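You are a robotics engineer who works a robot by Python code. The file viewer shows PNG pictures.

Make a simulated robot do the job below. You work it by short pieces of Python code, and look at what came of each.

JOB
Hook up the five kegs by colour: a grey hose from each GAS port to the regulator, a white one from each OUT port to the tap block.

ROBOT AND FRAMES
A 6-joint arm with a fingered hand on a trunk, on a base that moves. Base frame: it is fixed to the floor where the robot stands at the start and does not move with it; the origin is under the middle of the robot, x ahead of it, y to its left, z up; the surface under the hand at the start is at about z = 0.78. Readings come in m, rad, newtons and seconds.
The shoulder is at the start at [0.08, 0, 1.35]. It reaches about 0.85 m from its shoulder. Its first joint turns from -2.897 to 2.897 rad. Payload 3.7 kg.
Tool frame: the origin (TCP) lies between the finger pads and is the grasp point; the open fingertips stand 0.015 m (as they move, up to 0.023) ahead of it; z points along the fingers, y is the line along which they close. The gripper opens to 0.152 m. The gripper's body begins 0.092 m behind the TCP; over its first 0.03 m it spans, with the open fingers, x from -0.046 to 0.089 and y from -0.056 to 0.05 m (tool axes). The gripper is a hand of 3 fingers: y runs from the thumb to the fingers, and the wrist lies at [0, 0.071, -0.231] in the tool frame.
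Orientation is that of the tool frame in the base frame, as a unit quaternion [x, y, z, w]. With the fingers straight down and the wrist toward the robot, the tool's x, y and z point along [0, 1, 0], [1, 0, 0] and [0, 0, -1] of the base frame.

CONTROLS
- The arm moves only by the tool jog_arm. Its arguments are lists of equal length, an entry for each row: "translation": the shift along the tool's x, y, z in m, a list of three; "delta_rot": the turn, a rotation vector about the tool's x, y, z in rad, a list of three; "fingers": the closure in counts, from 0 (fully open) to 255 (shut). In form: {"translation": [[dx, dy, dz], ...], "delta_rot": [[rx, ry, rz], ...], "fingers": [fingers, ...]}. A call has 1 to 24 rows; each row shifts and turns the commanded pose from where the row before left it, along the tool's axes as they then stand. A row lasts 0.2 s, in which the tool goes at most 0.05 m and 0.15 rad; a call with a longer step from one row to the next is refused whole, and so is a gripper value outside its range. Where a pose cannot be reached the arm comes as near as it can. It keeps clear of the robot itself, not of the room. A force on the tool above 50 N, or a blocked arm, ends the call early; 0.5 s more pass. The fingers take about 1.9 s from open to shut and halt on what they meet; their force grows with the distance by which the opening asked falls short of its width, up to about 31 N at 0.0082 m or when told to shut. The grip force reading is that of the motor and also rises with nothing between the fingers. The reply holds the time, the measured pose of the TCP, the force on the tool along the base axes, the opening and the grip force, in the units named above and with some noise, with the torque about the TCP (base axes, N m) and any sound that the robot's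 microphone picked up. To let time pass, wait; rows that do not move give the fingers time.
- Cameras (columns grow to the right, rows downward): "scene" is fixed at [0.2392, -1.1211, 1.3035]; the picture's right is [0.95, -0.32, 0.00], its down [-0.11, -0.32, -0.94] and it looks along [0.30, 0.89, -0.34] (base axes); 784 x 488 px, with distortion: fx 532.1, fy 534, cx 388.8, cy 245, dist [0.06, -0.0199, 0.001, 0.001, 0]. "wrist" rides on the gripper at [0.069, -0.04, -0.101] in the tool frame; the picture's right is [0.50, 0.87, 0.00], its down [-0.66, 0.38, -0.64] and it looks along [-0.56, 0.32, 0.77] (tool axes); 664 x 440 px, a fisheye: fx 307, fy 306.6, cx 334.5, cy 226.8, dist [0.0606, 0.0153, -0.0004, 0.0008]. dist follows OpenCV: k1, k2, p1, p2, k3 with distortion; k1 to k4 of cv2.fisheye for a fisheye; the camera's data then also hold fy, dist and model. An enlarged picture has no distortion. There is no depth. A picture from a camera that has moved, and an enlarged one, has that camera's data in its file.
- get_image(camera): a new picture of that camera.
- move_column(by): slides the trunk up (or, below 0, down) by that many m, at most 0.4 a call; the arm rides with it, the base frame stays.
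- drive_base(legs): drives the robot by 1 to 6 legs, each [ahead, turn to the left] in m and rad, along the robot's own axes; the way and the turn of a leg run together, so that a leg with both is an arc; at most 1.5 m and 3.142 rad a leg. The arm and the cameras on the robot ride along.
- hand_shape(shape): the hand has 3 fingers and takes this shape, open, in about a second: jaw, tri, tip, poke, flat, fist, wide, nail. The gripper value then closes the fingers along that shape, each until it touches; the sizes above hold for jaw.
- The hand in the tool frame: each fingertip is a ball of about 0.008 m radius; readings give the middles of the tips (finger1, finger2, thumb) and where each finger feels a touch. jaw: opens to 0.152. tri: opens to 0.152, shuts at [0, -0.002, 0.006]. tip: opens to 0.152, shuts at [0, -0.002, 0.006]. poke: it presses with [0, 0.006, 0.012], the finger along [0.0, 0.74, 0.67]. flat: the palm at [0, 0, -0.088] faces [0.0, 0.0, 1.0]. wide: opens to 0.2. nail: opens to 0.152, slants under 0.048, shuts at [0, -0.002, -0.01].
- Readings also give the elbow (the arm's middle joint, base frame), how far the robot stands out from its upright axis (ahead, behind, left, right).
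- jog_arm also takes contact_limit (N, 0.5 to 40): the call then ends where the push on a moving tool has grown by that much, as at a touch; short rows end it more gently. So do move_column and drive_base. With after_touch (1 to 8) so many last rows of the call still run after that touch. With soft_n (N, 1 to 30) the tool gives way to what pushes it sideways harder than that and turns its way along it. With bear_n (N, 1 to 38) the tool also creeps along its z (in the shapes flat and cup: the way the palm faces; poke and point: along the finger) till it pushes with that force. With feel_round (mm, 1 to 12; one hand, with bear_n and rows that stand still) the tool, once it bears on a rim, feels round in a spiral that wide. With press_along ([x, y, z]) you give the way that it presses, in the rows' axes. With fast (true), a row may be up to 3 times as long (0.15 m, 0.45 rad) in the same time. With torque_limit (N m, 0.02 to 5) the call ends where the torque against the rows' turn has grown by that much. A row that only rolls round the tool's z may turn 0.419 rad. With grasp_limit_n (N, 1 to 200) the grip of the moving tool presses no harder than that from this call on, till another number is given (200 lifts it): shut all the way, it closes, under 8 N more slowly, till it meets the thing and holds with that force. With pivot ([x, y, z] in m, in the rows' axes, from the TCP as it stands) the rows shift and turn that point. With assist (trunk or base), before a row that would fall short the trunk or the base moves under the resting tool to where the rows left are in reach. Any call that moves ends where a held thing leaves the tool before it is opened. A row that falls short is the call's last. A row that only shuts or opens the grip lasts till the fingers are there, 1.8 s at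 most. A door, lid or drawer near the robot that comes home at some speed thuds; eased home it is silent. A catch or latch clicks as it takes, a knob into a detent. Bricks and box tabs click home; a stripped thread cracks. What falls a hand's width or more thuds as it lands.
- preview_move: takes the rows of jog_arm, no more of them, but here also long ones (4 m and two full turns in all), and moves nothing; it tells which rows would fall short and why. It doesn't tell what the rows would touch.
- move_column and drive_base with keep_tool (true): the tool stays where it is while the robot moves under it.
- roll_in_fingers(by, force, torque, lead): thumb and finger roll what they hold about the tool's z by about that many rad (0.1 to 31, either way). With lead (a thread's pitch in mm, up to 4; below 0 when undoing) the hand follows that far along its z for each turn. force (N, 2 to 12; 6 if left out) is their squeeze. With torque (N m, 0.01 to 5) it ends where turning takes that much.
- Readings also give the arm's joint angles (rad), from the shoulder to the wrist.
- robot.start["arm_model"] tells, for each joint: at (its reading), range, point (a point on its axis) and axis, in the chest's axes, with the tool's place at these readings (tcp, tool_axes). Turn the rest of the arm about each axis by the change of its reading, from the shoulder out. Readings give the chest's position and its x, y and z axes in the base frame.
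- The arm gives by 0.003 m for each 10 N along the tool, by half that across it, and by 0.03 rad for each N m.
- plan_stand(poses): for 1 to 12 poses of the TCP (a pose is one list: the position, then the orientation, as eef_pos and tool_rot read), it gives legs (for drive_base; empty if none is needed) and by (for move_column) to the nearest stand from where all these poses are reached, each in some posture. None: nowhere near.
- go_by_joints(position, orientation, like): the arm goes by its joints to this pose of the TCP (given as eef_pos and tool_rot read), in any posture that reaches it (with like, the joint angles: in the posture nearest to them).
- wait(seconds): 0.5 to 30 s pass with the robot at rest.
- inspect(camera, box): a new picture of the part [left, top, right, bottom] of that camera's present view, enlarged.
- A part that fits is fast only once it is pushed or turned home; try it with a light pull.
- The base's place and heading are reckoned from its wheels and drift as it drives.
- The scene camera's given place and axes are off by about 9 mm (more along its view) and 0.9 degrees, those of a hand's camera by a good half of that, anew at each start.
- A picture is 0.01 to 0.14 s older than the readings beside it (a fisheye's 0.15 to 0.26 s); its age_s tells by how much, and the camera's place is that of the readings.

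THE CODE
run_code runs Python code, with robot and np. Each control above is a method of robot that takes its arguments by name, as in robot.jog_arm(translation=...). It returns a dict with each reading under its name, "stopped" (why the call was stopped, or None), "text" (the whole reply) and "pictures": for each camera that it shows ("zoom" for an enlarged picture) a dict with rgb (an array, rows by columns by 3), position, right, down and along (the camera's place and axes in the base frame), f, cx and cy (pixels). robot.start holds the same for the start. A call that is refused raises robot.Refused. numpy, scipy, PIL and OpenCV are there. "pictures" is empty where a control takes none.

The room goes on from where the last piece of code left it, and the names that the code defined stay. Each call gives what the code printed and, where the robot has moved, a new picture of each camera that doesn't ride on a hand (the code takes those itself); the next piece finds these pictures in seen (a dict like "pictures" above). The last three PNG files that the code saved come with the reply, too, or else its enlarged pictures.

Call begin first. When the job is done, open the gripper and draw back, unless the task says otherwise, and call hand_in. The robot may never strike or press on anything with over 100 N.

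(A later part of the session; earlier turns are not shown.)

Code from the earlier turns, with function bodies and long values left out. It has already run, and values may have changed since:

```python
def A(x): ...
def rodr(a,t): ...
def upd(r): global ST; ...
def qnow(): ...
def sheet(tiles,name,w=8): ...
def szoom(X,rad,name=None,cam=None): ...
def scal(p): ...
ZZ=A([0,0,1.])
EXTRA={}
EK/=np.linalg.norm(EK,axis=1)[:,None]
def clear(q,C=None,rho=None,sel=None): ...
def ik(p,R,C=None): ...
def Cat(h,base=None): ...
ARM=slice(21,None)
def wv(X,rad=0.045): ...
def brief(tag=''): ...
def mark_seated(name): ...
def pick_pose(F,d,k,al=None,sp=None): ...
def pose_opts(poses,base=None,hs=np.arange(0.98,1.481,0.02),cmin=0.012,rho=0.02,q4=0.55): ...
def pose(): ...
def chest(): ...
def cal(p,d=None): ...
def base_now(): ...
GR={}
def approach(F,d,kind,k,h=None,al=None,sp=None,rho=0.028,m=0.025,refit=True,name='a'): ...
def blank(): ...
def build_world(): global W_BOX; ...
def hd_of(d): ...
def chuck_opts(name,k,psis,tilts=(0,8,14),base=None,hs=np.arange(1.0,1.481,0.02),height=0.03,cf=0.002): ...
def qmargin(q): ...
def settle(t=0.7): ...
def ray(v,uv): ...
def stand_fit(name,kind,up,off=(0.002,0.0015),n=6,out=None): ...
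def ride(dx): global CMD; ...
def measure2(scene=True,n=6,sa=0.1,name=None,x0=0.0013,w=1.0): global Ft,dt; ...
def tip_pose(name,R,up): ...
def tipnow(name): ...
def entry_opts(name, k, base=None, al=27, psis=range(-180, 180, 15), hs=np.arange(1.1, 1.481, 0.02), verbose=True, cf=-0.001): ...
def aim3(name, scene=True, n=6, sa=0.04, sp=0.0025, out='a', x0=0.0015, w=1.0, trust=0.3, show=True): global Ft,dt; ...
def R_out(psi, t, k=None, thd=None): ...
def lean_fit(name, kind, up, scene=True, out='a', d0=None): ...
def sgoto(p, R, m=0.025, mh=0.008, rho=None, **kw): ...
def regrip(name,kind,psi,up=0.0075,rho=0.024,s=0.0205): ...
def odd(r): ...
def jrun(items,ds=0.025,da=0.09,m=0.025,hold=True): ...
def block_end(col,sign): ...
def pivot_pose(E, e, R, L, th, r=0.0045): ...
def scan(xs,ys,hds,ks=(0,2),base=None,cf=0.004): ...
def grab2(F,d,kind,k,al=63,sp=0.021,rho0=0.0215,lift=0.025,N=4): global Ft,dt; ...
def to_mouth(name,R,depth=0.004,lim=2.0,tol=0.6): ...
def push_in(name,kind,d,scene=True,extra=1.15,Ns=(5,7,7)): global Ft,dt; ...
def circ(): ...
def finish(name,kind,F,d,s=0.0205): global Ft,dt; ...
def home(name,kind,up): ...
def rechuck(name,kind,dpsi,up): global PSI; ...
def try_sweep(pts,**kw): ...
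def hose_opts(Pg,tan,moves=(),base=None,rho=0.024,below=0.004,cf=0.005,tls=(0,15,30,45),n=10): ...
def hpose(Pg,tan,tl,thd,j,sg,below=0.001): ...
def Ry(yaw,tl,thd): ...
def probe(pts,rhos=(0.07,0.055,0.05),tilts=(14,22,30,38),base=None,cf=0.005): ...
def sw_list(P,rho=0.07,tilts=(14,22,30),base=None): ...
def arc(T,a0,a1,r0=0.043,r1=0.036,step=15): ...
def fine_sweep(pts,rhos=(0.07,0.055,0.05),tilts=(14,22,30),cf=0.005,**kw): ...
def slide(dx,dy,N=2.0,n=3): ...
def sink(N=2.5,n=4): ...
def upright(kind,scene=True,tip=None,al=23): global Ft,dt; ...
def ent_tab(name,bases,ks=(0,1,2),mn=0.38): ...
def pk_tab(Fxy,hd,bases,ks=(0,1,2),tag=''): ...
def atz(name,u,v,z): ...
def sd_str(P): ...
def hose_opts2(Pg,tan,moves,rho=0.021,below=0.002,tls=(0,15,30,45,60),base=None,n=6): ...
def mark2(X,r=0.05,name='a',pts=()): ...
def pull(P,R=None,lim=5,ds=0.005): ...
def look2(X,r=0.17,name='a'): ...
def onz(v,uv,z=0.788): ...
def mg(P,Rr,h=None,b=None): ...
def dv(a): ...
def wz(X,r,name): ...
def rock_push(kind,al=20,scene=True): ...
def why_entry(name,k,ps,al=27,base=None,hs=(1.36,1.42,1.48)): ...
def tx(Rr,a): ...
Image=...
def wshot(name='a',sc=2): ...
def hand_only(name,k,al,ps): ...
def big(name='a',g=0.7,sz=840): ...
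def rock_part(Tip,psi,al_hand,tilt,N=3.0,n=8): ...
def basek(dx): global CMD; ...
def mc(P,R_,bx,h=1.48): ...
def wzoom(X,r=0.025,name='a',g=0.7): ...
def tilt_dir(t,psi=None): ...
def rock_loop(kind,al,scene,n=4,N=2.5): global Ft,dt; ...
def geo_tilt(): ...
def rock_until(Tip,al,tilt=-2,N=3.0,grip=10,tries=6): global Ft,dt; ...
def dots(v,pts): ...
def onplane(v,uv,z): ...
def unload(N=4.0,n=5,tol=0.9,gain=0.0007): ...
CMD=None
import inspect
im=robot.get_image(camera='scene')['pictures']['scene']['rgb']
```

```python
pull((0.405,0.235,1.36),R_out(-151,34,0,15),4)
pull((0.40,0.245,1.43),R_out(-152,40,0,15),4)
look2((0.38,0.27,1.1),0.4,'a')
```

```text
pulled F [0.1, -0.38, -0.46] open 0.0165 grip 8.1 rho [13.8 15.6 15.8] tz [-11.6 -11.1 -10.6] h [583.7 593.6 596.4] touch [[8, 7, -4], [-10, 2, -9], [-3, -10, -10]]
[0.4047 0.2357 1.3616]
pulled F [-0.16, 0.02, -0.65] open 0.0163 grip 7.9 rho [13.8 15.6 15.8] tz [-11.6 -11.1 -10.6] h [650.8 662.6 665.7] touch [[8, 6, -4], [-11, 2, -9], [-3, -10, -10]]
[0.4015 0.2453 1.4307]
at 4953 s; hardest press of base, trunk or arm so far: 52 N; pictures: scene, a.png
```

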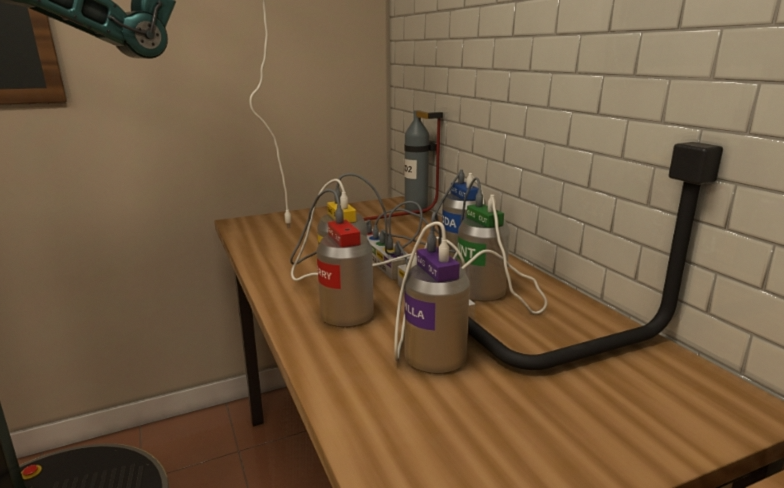

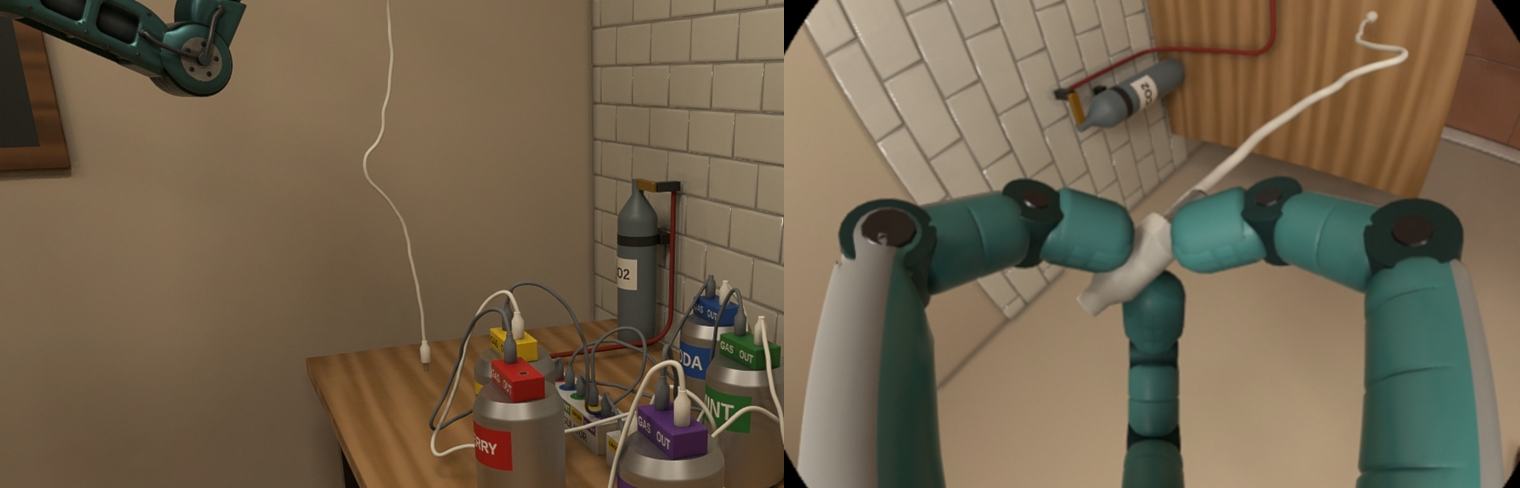

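```python
ride(-0.14); settle(1.5); brief(); print(pose()[0],base_now())
look2((0.28,0.2,1.1),0.4,'a')
```

```text
ride clearance 0.42177141571738125
None {} [-0.3463  0.0743 -0.0094]
 F [-0.06, -0.08, -0.45] open 0.0161 grip 7.3 rho [13.8 15.6 15.8] tz [-11.6 -11.1 -10.6] h [650.  661.8 664.9] touch [[8, 6, -3], [-10, 2, -9], [-4, -10, -10]]
[0.2636 0.2466 1.4299] [-0.3463  0.0743 -0.0094]
at 4958 s; hardest press of base, trunk or arm so far: 52 N; pictures: scene, a.png
```

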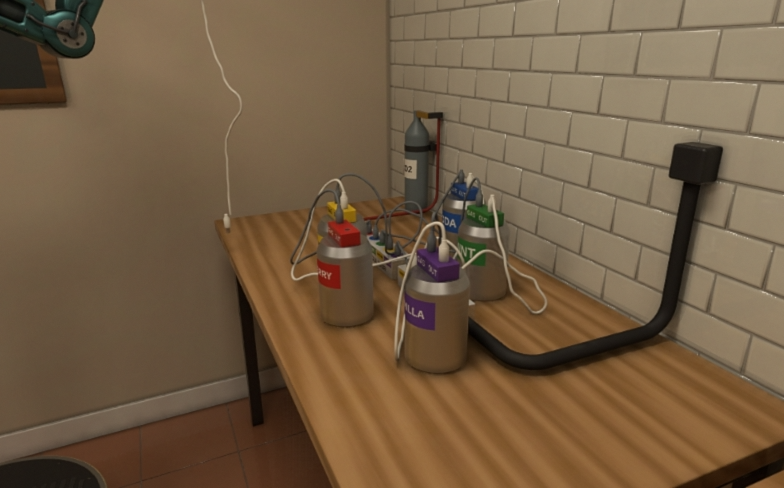

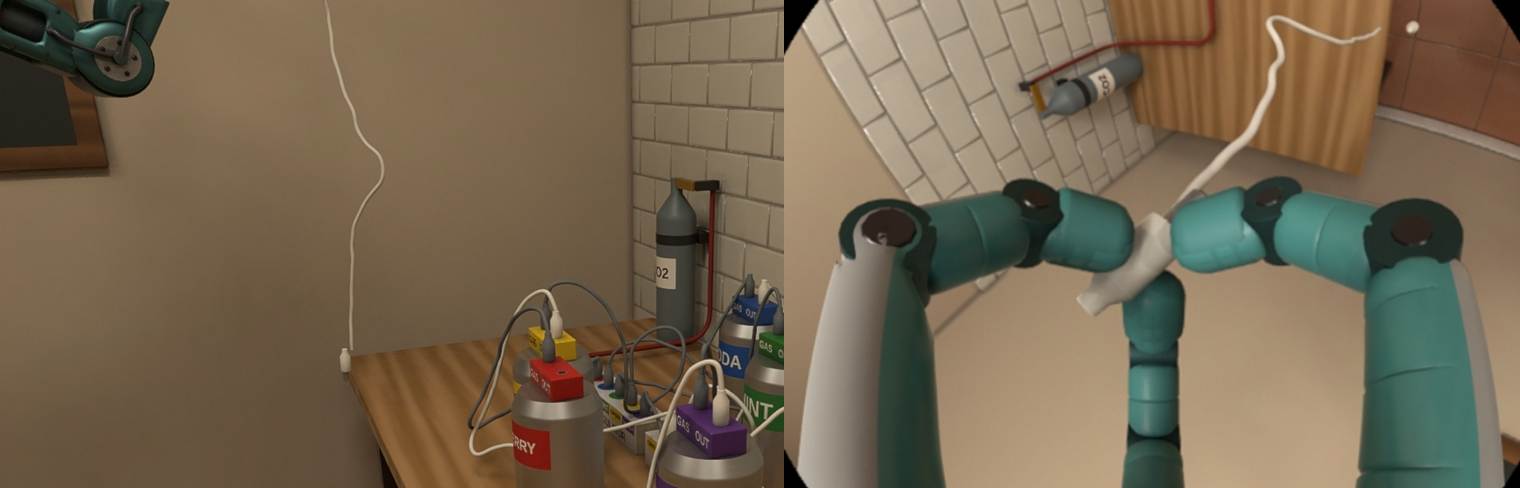

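```python
b=base_now(); p0,R0=pose()
def swing(deg,n=4):
    b=base_now(); p0,R0=pose(); c=A([b[0],b[1],0])
    for t in np.linspace(0,1,n+1)[1:]:
        Z=rodr(ZZ,np.radians(deg*t)); sgoto(c+Z@(p0-c),Z@R0,ds=0.008,da=0.04,contact_limit=4)
    settle(1.0); brief(); print(pose()[0])
swing(-58,6)
look2((0.2,-0.3,1.1),0.4,'a')
```

```text
F [-0.01, 0.2, -0.61] open 0.016 grip 7.5 rho [13.8 15.6 15.8] tz [-11.6 -11.1 -10.6] h [650.2 661.9 665.1] touch [[7, 6, -4], [-11, 2, -8], [-4, -10, -10]]
[ 0.1238 -0.3496  1.4301]
at 4992 s; hardest press of base, trunk or arm so far: 52 N; pictures: scene, a.png
```

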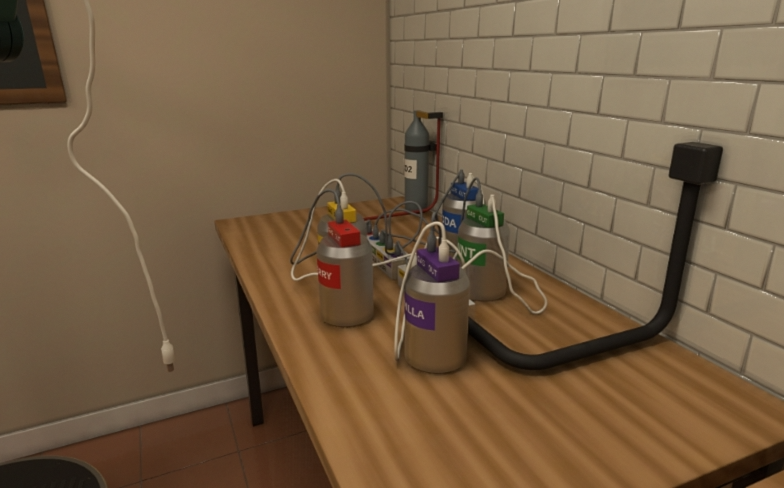

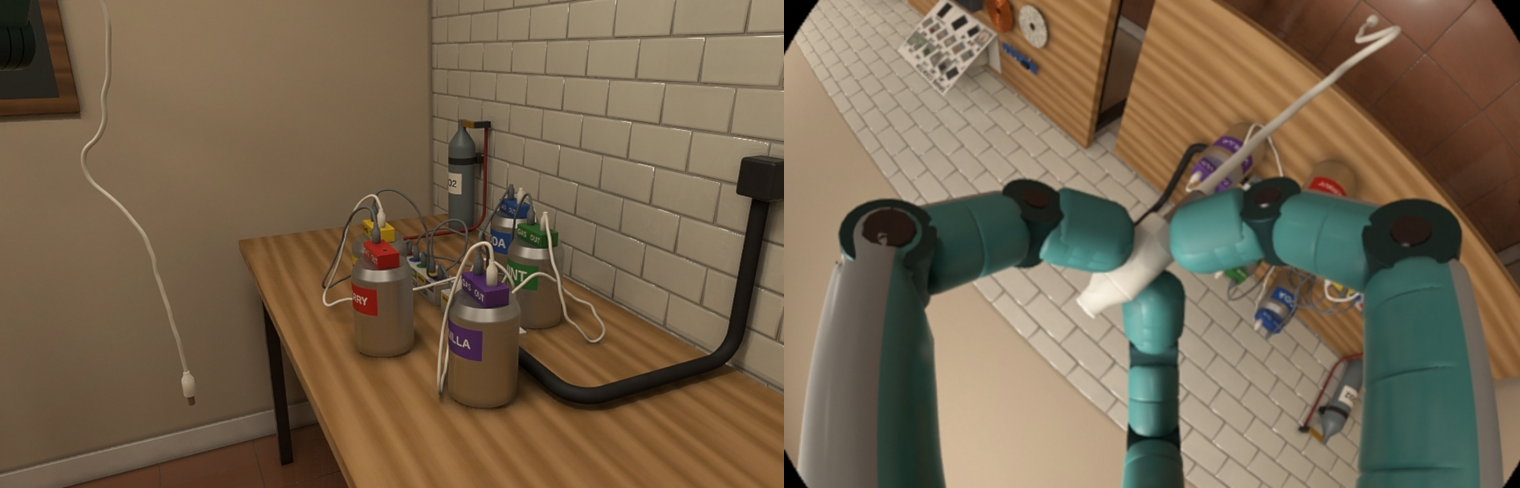

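```python
def turnk(da):
    global CMD
    p,R=pose(); b=base_now(); h=chest()[0][2]; res=[]
    for t in np.linspace(0,1,8):
        C=Cat(h,(b[0],b[1],b[2]+da*t)); q=ik(p,R,C); assert q is not None,'no ik'; res.append((qmargin(q),clear(q,C,0.016,ARM)))
    res=A(res); print('turnk margin',res[:,0].min().round(2),'clear',res[:,1].min().round(3)); assert res[1:,0].min()>min(0.02,res[0,0]) and res[:,1].min()>0.015
    r=upd(robot.drive_base(legs=[[0.0,float(da)]],keep_tool=True)); CMD=None; print(r['stopped'],odd(r),base_now()); settle(0.8); brief()
b=base_now(); d=A([-0.14,-0.08])-b[:2]; a=np.arctan2(d[1],d[0]); L=np.linalg.norm(d); print(np.degrees(a),L)
turnk(a-b[2]); print(pose()[0],qnow())
look2((0.2,-0.3,1.1),0.4,'a')
```

```text
-36.79355717650029 0.2576056354513088
turnk margin 0.16 clear 0.484
None {} [-0.3504  0.0707 -0.6384]
 F [-0.13, 0.01, -0.49] open 0.0161 grip 7.2 rho [15.  15.6 15.8] tz [-10.7 -11.1 -10.6] h [647.  660.  663.2] touch [[7, 7, -4], [-11, 2, -9], [-3, -10, -10]]
[ 0.1233 -0.3515  1.4282] [-0.037  0.991  2.019 -0.644 -1.773 -2.538]
at 4999 s; hardest press of base, trunk or arm so far: 52 N; pictures: scene, a.png
```

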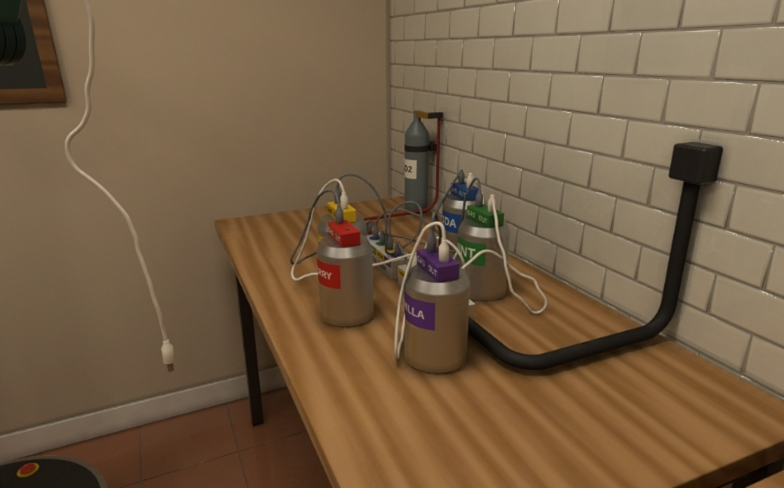

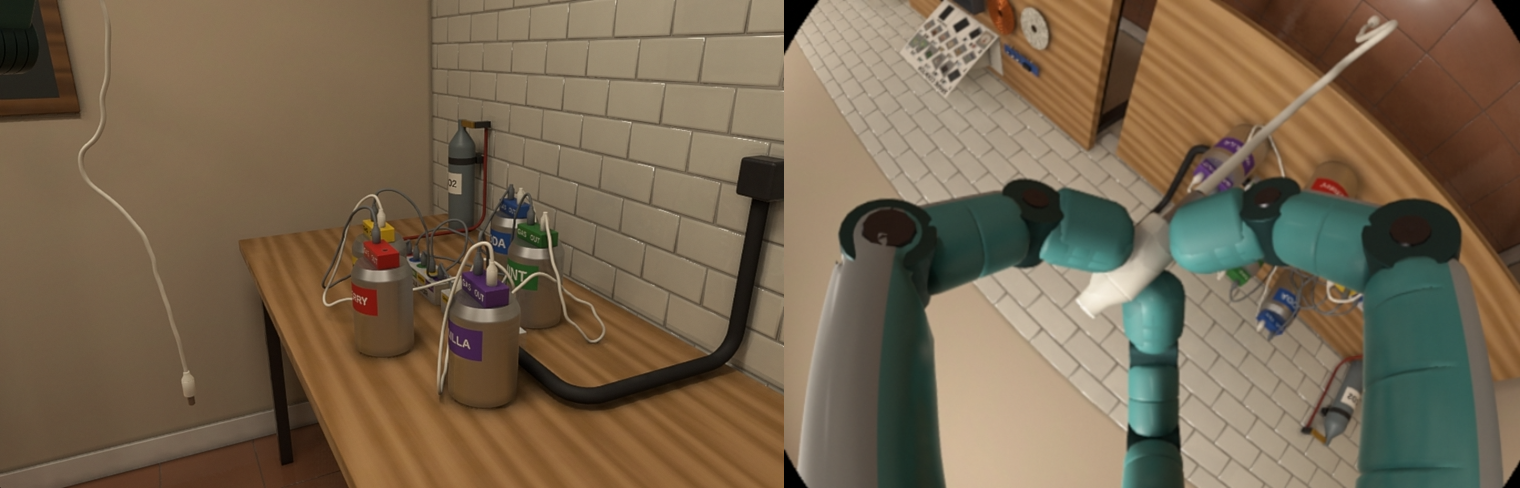

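```python
ride(0.26); settle(1.0); print(pose()[0]); b=base_now()
turnk(0.0-b[2]); print(pose()[0],qnow())
look2((0.35,-0.5,1.0),0.3,'a')
```

```text
ride clearance 0.3714732376928146
None {} [-0.1426 -0.0786 -0.6384]
[ 0.332  -0.5051  1.4289]
turnk margin 0.18 clear 0.369
None {} [-0.1402 -0.0821 -0.0054]
 F [0.21, 0.05, -0.18] open 0.0161 grip 7.7 rho [14.  15.6 15.8] tz [-11.2 -11.1 -10.6] h [648.9 660.9 663.9] touch [[7, 6, -4], [-10, 2, -9], [-3, -9, -10]]
[ 0.331 -0.509  1.429] [ 0.728  1.005  1.946 -0.515 -1.714 -2.519]
at 5010 s; hardest press of base, trunk or arm so far: 52 N; pictures: scene, a.png
```

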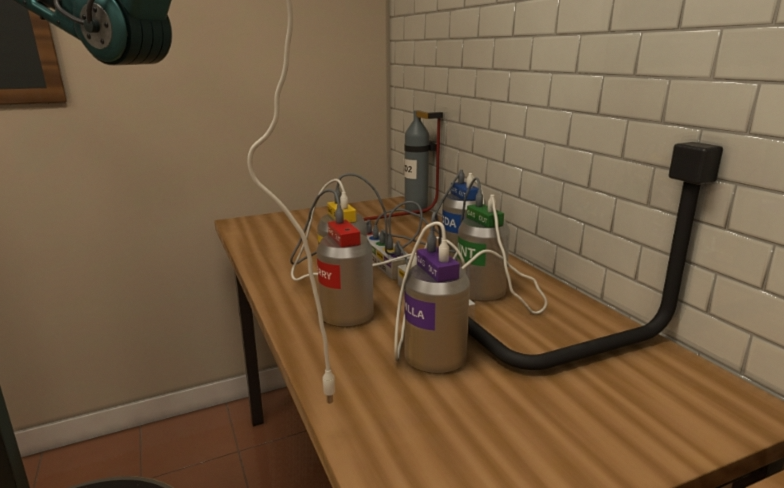

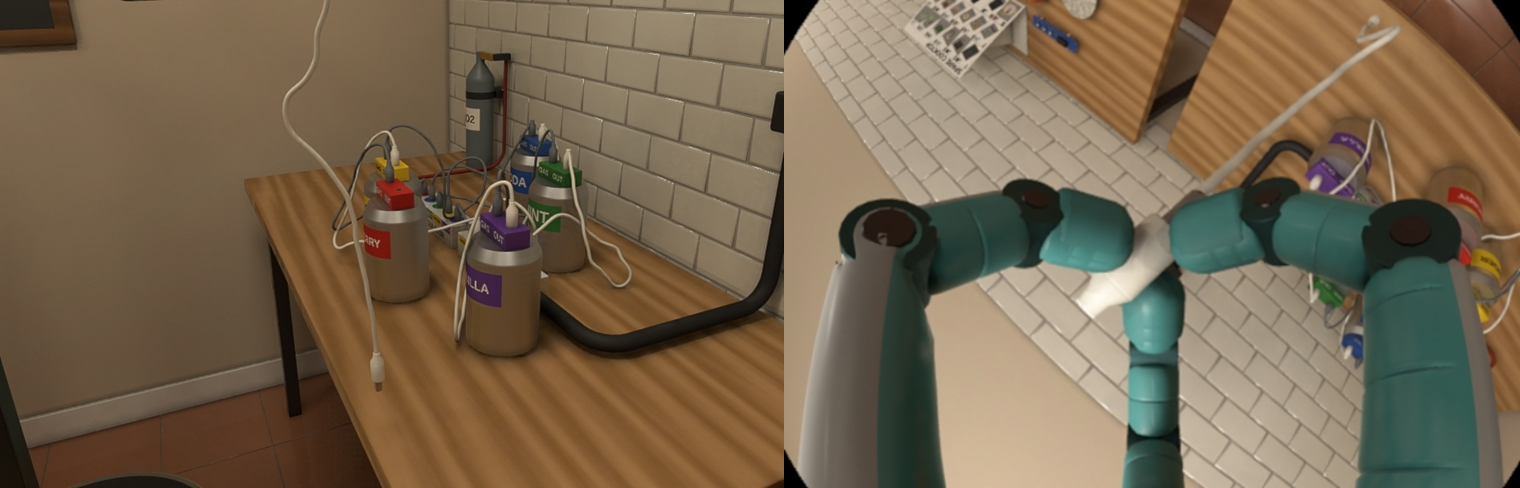

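```python
blank()
import types
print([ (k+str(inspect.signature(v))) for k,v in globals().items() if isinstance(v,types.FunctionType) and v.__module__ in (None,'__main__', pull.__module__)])
```

```text
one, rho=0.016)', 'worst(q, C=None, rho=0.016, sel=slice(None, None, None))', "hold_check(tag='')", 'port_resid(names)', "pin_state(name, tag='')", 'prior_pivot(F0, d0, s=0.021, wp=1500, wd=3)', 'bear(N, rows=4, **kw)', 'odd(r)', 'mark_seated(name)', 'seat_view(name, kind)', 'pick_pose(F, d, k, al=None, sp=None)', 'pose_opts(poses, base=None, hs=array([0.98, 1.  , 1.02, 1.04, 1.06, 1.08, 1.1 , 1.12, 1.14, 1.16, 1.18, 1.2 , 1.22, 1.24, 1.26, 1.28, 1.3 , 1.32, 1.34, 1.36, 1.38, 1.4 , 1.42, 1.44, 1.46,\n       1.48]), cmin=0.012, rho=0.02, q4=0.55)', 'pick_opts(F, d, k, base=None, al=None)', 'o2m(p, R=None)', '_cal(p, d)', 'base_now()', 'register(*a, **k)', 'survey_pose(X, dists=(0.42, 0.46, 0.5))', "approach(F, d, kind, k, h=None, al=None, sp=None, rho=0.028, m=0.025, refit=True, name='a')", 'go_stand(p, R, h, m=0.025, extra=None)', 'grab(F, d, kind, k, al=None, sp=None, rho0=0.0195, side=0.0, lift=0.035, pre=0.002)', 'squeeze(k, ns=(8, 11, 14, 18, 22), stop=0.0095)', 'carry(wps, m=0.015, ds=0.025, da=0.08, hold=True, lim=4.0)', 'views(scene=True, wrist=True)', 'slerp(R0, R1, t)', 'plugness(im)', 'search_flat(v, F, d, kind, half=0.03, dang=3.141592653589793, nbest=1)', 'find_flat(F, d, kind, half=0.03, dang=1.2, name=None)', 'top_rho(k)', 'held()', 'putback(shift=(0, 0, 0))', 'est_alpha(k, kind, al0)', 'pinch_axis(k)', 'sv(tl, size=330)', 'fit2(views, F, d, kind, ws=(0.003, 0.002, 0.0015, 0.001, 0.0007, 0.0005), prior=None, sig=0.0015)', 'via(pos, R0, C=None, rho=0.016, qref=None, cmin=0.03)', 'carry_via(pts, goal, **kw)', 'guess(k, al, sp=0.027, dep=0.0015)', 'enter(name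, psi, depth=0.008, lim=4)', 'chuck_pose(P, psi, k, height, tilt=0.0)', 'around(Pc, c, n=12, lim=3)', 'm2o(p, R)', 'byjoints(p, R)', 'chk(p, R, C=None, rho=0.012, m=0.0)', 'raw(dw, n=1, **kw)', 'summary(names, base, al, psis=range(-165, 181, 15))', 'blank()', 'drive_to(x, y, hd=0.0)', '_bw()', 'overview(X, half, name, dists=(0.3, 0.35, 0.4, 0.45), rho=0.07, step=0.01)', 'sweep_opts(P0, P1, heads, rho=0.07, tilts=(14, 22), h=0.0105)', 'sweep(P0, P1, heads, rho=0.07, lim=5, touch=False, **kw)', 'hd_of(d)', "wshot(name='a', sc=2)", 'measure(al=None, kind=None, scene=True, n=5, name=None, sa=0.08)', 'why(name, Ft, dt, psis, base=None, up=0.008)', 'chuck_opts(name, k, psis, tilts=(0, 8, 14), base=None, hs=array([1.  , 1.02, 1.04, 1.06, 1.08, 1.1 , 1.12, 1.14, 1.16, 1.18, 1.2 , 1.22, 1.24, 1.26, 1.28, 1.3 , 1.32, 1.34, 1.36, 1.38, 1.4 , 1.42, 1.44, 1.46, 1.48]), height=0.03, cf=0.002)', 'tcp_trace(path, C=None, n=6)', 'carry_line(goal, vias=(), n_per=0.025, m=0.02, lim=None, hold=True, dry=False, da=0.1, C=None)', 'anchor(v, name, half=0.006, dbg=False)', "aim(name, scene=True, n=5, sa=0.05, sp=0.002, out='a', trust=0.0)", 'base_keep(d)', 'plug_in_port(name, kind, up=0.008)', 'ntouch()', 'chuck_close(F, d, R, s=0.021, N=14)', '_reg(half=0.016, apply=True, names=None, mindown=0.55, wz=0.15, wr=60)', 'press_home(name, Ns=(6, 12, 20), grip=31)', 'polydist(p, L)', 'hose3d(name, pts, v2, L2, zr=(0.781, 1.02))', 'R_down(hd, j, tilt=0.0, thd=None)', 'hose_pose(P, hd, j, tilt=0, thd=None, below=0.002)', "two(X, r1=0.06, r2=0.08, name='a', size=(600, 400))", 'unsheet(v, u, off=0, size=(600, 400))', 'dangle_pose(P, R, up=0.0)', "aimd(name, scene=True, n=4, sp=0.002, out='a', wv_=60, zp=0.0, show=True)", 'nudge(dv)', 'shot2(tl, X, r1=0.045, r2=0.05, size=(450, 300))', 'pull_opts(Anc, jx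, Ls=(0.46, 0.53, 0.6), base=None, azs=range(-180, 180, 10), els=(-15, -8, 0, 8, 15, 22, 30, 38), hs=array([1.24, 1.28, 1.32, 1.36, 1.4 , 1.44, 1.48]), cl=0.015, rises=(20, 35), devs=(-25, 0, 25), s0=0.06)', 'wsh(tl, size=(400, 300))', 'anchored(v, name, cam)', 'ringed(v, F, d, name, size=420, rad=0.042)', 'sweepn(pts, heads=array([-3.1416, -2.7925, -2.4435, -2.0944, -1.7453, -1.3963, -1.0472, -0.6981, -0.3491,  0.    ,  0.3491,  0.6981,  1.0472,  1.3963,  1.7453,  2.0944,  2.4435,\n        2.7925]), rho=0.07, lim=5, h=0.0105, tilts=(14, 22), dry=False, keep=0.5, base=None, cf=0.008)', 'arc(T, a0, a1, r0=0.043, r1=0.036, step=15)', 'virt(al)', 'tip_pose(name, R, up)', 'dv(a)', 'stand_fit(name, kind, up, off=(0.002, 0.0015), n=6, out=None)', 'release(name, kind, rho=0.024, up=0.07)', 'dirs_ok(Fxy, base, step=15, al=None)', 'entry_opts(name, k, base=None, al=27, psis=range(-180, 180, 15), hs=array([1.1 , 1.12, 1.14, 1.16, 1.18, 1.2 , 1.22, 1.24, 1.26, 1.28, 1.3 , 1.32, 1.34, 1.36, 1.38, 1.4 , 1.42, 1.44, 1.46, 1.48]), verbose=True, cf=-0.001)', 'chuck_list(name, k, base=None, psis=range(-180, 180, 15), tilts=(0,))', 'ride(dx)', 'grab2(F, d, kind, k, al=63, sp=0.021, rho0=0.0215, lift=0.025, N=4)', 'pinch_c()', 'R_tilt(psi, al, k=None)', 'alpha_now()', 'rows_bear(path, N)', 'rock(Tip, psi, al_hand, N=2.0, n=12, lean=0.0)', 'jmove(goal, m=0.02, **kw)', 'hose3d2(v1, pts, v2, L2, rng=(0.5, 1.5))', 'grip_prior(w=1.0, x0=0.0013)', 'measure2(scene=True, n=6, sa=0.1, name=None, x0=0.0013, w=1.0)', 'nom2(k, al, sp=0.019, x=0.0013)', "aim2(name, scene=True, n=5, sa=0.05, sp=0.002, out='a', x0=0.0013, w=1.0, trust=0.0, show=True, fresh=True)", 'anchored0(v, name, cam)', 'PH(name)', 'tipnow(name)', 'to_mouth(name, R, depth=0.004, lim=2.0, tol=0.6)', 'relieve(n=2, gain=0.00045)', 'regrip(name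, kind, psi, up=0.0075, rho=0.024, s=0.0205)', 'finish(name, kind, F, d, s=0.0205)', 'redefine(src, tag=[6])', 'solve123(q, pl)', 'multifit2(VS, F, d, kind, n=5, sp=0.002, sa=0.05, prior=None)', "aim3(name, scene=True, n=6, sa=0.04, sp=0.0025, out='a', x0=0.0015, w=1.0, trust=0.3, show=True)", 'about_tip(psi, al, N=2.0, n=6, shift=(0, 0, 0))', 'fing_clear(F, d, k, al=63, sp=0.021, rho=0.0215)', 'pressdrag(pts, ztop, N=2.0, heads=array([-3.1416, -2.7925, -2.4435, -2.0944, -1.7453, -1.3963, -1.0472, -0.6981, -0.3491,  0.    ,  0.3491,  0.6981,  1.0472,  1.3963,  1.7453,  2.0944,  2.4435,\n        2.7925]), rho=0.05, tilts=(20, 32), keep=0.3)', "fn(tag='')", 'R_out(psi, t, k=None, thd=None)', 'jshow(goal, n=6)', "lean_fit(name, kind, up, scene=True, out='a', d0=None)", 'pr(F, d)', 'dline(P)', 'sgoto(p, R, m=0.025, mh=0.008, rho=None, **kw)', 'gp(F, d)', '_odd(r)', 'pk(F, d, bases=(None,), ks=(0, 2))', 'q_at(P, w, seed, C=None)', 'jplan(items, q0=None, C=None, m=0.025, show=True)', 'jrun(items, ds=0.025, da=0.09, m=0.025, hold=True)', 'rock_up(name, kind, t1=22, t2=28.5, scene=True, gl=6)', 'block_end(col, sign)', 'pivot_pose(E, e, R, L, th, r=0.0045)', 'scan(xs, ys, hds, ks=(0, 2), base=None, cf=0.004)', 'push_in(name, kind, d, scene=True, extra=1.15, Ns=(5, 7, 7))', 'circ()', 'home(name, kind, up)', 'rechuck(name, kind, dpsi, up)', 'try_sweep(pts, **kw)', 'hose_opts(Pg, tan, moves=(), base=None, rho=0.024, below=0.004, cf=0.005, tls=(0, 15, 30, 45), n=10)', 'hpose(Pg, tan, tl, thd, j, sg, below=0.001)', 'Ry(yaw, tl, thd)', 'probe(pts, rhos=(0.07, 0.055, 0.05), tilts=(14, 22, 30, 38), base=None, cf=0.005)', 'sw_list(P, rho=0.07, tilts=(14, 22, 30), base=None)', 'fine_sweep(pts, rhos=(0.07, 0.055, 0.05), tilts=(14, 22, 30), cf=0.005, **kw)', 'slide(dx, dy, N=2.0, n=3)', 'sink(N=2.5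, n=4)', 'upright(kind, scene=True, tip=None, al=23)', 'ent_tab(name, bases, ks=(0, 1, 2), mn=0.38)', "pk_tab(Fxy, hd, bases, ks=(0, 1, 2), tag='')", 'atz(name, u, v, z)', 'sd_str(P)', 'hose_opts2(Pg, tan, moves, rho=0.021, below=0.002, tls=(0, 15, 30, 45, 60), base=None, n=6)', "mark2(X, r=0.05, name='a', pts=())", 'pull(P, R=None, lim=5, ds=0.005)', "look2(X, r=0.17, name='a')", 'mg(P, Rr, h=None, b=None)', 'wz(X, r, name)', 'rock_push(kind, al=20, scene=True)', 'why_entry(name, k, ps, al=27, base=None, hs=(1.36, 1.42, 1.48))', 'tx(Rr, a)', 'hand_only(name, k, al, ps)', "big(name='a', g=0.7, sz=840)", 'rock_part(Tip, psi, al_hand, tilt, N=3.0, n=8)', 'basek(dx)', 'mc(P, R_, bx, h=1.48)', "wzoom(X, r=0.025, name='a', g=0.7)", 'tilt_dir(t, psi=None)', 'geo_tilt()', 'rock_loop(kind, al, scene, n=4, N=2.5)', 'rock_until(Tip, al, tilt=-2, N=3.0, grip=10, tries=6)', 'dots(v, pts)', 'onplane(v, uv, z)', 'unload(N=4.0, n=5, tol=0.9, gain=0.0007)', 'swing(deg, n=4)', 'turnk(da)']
at 5010 s; hardest press of base, trunk or arm so far: 52 N; pictures: a.png
```

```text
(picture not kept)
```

```python
blank()
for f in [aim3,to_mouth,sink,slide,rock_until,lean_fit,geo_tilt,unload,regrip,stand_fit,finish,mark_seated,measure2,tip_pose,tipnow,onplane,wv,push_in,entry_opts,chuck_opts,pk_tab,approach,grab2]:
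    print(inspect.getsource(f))
```

```text
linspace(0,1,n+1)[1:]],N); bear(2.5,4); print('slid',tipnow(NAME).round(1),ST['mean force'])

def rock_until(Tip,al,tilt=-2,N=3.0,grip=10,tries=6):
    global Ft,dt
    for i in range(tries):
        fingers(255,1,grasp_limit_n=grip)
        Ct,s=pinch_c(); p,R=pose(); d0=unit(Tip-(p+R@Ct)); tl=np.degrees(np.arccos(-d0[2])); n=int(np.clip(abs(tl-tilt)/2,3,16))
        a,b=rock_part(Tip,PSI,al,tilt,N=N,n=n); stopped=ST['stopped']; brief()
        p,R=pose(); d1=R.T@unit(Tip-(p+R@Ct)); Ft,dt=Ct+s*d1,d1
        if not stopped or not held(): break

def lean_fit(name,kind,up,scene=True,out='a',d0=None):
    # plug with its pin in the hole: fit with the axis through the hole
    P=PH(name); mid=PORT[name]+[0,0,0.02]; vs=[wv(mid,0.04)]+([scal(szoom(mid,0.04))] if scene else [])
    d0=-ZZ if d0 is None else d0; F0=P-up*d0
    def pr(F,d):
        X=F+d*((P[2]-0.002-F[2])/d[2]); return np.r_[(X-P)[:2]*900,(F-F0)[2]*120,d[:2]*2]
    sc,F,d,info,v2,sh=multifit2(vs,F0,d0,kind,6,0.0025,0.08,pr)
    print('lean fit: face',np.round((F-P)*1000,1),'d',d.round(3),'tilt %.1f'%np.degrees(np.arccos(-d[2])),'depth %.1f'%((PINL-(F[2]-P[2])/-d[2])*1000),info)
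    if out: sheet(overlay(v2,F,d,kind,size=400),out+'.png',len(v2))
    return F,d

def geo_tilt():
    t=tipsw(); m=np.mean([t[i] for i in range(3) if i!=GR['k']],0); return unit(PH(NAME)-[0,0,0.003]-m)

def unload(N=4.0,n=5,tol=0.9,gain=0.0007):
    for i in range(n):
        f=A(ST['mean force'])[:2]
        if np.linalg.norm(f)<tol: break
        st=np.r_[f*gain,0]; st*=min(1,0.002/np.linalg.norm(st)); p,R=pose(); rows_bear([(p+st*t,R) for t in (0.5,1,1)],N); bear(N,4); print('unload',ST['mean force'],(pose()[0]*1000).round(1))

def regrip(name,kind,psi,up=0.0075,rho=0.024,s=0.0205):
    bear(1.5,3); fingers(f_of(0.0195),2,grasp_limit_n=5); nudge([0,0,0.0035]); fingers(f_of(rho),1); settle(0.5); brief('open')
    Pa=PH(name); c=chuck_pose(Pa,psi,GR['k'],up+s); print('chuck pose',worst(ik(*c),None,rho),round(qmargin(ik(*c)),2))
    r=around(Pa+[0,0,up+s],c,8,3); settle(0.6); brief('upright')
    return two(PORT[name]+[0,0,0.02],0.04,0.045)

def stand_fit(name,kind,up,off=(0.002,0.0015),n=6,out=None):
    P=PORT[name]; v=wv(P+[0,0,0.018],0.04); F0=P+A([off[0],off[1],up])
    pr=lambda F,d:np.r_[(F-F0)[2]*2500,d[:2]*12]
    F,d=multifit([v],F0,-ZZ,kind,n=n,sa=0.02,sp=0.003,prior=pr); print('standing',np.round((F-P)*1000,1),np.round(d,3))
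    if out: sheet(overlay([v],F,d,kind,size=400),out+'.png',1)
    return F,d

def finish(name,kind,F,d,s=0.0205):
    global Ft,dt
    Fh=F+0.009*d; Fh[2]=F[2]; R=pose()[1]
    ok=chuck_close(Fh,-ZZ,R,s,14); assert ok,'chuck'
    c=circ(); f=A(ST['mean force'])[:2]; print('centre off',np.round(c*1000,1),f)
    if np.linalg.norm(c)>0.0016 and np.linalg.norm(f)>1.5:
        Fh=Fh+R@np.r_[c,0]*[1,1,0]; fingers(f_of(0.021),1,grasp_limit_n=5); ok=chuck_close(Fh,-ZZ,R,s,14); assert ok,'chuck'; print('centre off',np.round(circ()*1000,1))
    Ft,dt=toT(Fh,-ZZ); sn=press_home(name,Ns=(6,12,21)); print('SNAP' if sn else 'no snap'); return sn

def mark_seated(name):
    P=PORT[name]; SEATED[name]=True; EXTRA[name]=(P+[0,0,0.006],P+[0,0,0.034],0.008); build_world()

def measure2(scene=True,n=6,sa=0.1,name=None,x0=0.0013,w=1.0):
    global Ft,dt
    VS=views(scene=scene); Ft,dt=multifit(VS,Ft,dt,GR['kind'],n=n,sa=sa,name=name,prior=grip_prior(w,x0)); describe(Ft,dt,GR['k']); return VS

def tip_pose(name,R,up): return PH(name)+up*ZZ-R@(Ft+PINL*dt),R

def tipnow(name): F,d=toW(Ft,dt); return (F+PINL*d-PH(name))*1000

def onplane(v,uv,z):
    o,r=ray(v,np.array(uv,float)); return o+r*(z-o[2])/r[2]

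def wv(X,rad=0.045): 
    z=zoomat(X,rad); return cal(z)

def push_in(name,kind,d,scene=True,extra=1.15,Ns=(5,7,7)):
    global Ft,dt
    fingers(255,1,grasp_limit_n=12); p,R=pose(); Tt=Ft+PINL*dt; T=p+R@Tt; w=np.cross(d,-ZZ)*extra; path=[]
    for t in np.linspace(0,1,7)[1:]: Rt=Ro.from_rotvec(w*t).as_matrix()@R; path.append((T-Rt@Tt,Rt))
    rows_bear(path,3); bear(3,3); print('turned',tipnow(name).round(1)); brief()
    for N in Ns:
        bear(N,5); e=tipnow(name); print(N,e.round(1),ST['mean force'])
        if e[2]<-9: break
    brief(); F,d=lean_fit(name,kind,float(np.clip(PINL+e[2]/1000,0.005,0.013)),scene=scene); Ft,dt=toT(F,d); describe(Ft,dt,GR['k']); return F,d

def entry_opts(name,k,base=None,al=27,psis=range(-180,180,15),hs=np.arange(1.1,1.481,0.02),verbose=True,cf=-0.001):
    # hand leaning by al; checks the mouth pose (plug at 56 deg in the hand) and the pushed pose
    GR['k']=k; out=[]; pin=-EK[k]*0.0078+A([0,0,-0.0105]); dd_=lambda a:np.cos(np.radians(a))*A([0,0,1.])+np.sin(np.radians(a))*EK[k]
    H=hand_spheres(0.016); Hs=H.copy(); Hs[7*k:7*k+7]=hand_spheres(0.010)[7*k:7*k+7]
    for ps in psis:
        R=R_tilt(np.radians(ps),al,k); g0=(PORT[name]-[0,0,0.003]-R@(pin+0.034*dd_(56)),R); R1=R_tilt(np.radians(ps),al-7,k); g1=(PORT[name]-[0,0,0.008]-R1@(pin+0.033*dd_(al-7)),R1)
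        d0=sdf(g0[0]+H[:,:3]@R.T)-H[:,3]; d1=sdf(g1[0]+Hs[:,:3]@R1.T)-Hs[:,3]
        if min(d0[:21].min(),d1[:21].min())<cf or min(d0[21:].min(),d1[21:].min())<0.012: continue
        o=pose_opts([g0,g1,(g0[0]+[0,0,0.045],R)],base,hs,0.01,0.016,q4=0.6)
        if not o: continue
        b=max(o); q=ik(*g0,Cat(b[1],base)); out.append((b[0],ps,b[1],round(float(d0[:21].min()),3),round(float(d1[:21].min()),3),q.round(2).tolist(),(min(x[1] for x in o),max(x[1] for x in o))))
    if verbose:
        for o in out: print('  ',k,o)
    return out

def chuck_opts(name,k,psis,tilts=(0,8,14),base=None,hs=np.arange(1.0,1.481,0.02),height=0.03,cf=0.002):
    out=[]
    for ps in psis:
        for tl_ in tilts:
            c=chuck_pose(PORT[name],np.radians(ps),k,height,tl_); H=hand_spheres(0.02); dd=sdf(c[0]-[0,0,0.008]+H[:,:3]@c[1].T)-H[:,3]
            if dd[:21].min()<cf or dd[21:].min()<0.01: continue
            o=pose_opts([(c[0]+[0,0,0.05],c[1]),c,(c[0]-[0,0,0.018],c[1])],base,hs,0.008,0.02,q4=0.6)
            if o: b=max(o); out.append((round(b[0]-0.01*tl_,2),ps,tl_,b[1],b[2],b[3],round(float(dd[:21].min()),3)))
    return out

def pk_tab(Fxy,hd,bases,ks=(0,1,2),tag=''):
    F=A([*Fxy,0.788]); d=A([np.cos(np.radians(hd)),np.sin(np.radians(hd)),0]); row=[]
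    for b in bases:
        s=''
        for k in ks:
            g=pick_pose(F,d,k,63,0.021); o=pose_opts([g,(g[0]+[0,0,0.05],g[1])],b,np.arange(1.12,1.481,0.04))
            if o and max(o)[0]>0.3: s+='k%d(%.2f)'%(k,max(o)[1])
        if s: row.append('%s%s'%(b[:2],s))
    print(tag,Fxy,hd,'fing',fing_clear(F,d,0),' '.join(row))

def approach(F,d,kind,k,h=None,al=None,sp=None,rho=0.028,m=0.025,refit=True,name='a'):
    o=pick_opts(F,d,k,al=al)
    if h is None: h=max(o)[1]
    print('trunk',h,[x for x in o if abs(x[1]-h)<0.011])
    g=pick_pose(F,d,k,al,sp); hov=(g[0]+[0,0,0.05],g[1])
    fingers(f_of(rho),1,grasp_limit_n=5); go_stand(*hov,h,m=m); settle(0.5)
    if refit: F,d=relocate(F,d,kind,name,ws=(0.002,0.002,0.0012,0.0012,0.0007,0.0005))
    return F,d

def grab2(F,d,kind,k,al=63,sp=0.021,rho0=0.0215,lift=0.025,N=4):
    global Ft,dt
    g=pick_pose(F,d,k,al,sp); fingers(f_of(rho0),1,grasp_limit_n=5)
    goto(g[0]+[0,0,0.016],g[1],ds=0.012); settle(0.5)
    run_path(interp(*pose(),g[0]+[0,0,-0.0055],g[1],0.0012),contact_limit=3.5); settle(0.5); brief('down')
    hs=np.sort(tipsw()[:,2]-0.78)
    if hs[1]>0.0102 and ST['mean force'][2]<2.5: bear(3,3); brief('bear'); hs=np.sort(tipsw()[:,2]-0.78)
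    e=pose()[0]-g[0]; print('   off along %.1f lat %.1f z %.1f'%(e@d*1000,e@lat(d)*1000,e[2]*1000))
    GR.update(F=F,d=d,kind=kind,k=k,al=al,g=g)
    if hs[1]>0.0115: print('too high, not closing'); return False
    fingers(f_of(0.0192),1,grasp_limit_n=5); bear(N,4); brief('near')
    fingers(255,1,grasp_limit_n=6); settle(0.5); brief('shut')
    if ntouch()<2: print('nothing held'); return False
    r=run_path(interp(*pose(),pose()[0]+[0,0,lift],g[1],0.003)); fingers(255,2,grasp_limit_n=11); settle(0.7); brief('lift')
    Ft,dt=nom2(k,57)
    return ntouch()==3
at 5010 s; hardest press of base, trunk or arm so far: 52 N; pictures: a.png
```

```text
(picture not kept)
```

```python
blank()
s=scal(robot.get_image(camera='scene')['pictures']['scene']); w=cal(robot.get_image(camera='wrist')['pictures']['wrist'])
o1,r1=ray(s,A([329.,384.])); o2,r2=ray(w,A([531.,19.]))
t=np.linalg.lstsq(np.c_[r1,-r2],o2-o1,rcond=None)[0]; print(o1+r1*t[0],o2+r2*t[1])
```

```text
    if scene:
        o,r=ray(vs[0],hw); H0=o+r*(PH(name)[2]-o[2])/r[2]; va=anchored(vs[1],name,'s'); hs0=pj(va,P[None])[0]; o2,r2=ray(vs[1],hs0); X=o2+r2*((H0-o2)@r2)
        vraw=vs[1]; vs[1]=dict(vs[1]); vs[1]['position']=vs[1]['position']+(H0-X); print('   scene pre-shift',np.round((H0-X)*1000,1))
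        hs=hs0; H2,gap=tri(vs[0],hw,v2[1],hs); msg='tri gap %.1f'%(gap*1000)
        if gap<0.0025 and abs(H2[2]-P[2])<0.004: H=H2
        else: msg+=' (rejected %s)'%np.round((H2-P)*1000,1)
    ANC[name,'w']=H-P; e=F+PINL*d-H
    print('  ',info,np.round(sh*1000,1).tolist(),'fresh' if fresh else 'old',msg,'hole',np.round((H-P)*1000,1),'tip-hole',np.round(e*1000,1),'tilt %.1f'%np.degrees(np.arccos(-d[2])))
    if show:
        P0=PORT[name]; PORT[name]=H; sheet([ringed(v,F,d,name) for v in v2],out+'.png',len(v2)); PORT[name]=P0
    return e

[ 0.3609 -0.5167  0.8719] [ 0.445  -0.5105  0.9027]
at 5010 s; hardest press of base, trunk or arm so far: 52 N; pictures: a.png
```

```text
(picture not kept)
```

```python
p,R=pose(); print(hd_of(R@EK[0]))
for P,Rr in [((0.42,-0.56,1.42),R_out(152,38,0,-40)),((0.42,-0.555,1.38),R_out(155,36,0,-38)),((0.425,-0.52,1.35),R_out(155,35,0,-36))]: print(mg(P,Rr))
pull((0.42,-0.56,1.42),R_out(152,38,0,-40),4); settle(1.0)
pull((0.42,-0.555,1.385),R_out(155,36,0,-38),4,ds=0.003)
look2((0.44,-0.52,0.88),0.16,'a')
```

```text
2.6734757358456456
(0.53, -2.4)
(0.56, -2.4)
(0.51, -2.4)
pulled F [-0.14, 0.38, -0.52] open 0.0161 grip 7.3 rho [14.  15.6 15.8] tz [-11.2 -11.1 -10.6] h [639.7 651.3 654.2] touch [[7, 5, -5], [-10, 2, -9], [-4, -10, -10]]
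[ 0.4196 -0.5597  1.4193]
pulled F [-0.1, 0.1, -0.43] open 0.0161 grip 7.9 rho [14.  15.6 15.8] tz [-11.2 -11.1 -10.6] h [606.5 617.3 620.3] touch [[7, 6, -3], [-10, 2, -9], [-3, -10, -10]]
[ 0.4199 -0.5549  1.3854]
at 5020 s; hardest press of base, trunk or arm so far: 52 N; pictures: scene, a.png
```

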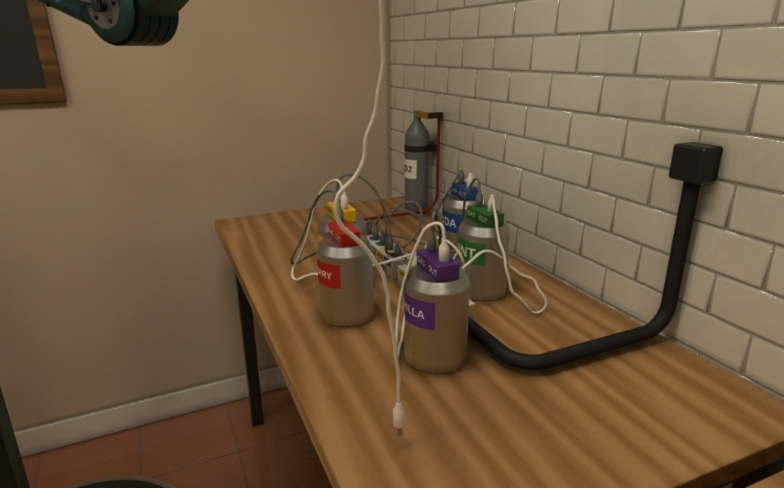

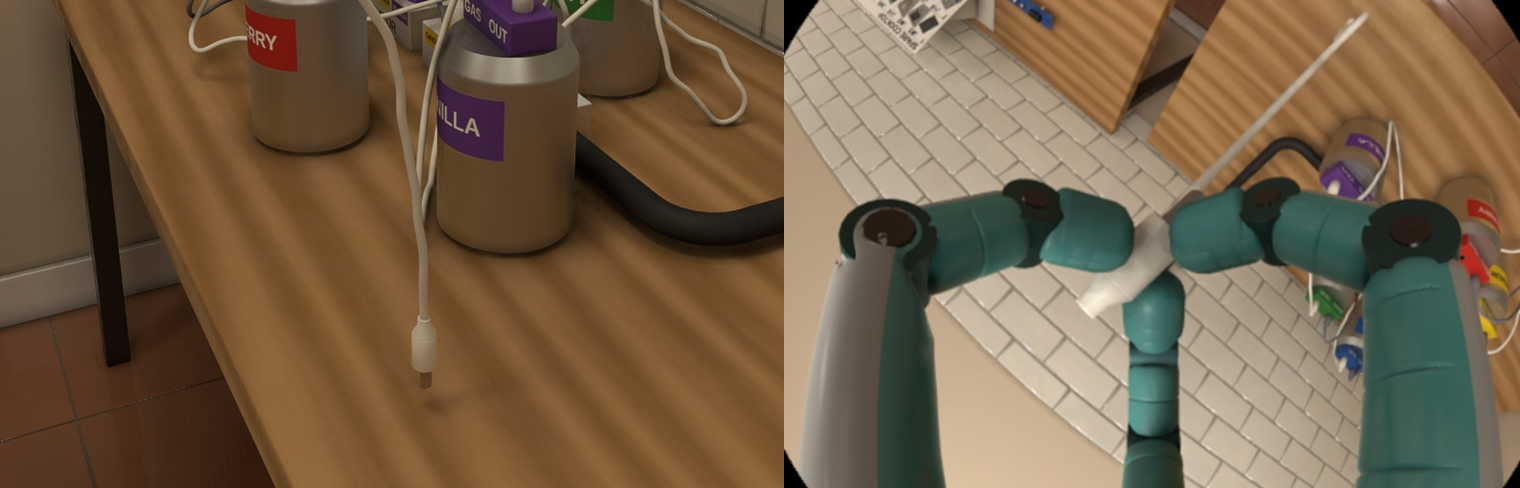

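```python
pull((0.42,-0.545,1.374),R_out(155,36,0,-38),4,ds=0.003)
pull((0.42,-0.49,1.352),R_out(156,35,0,-35),4,ds=0.004)
s1=scal(szoom((0.44,-0.52,0.86),0.12))
pull((0.42,-0.44,1.31),R_out(157,35,0,-33),4,ds=0.004)
s2=scal(szoom((0.44,-0.52,0.86),0.12)); sheet([s1['rgb'],s2['rgb']],'a.png',2)
```

```text
pulled F [-0.15, 0.17, -0.72] open 0.0161 grip 7.7 rho [14.  15.6 15.8] tz [-11.2 -11.1 -10.6] h [595.1 605.9 608.9] touch [[7, 6, -5], [-10, 2, -8], [-3, -11, -10]]
[ 0.4185 -0.5446  1.374 ]
pulled F [-0.2, 0.32, -0.47] open 0.0161 grip 7.1 rho [14.  15.6 15.8] tz [-11.2 -11.1 -10.6] h [574.1 584.9 587.2] touch [[7, 6, -5], [-11, 2, -9], [-2, -10, -10]]
[ 0.4197 -0.4904  1.3526]
pulled F [-0.03, 0.1, -0.27] open 0.016 grip 7.6 rho [14.  15.6 15.8] tz [-11.2 -11.1 -10.6] h [531.5 542.6 544.4] touch [[8, 5, -4], [-10, 1, -9], [-4, -9, -10]]
[ 0.4189 -0.4395  1.31  ]
at 5031 s; hardest press of base, trunk or arm so far: 52 N; pictures: scene, a.png
```

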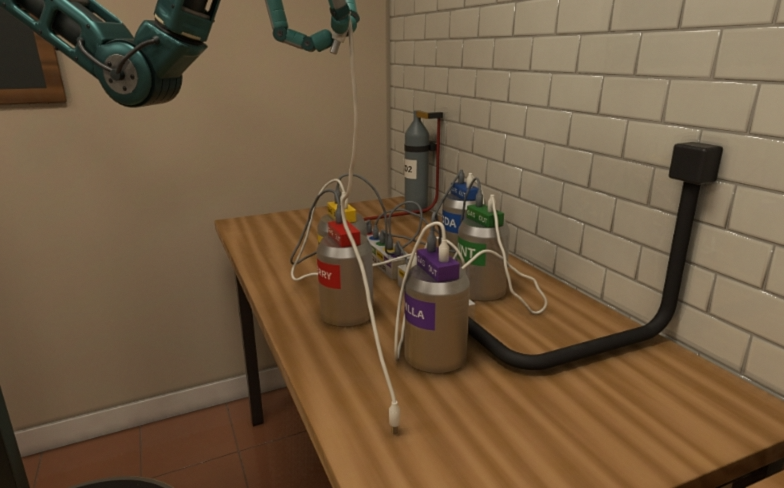

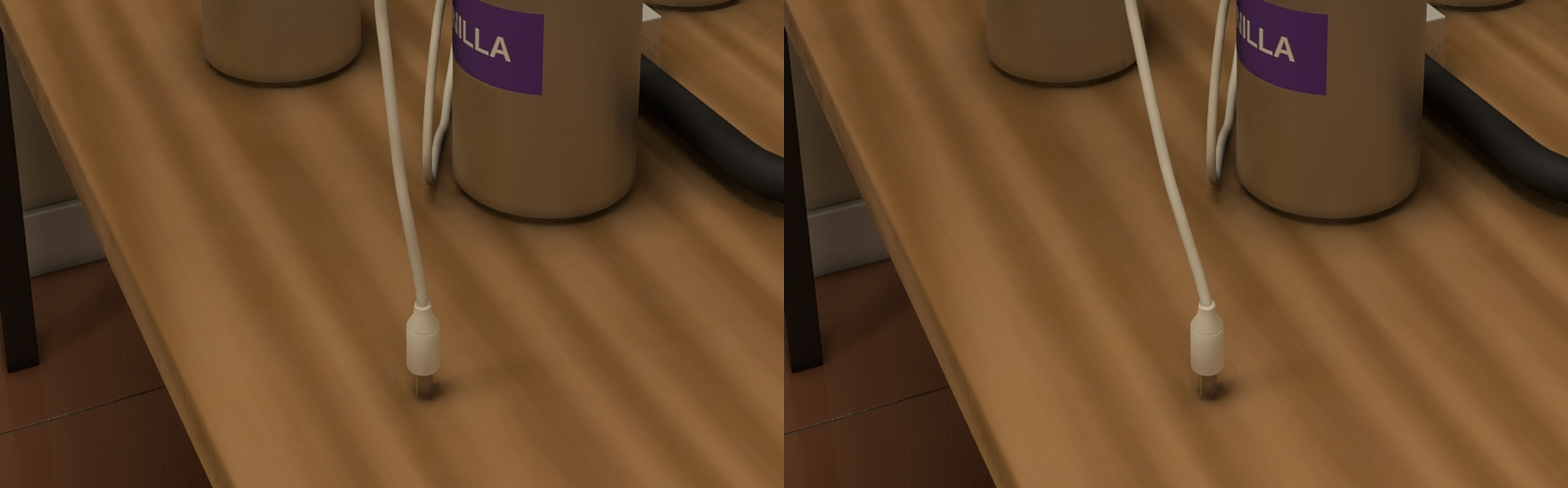

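```python
for P,Rr in [((0.42,-0.33,1.24),R_out(160,35,0,-25)),((0.43,-0.25,1.17),R_out(163,33,0,-18))]: print(mg(P,Rr))
pull((0.42,-0.33,1.25),R_out(160,35,0,-25),4,ds=0.005)
look2((0.44,-0.42,0.95),0.25,'a')
```

```text
(0.4, -2.2)
(0.45, -2.1)
pulled F [0.12, -0.11, -0.77] open 0.0161 grip 7.2 rho [14.  14.7 15.8] tz [-11.2 -10.9 -10.6] h [473.4 484.6 486. ] touch [[7, 6, -4], [-10, 2, -9], [-4, -10, -9]]
[ 0.4198 -0.3308  1.2522]
at 5038 s; hardest press of base, trunk or arm so far: 52 N; pictures: scene, a.png
```

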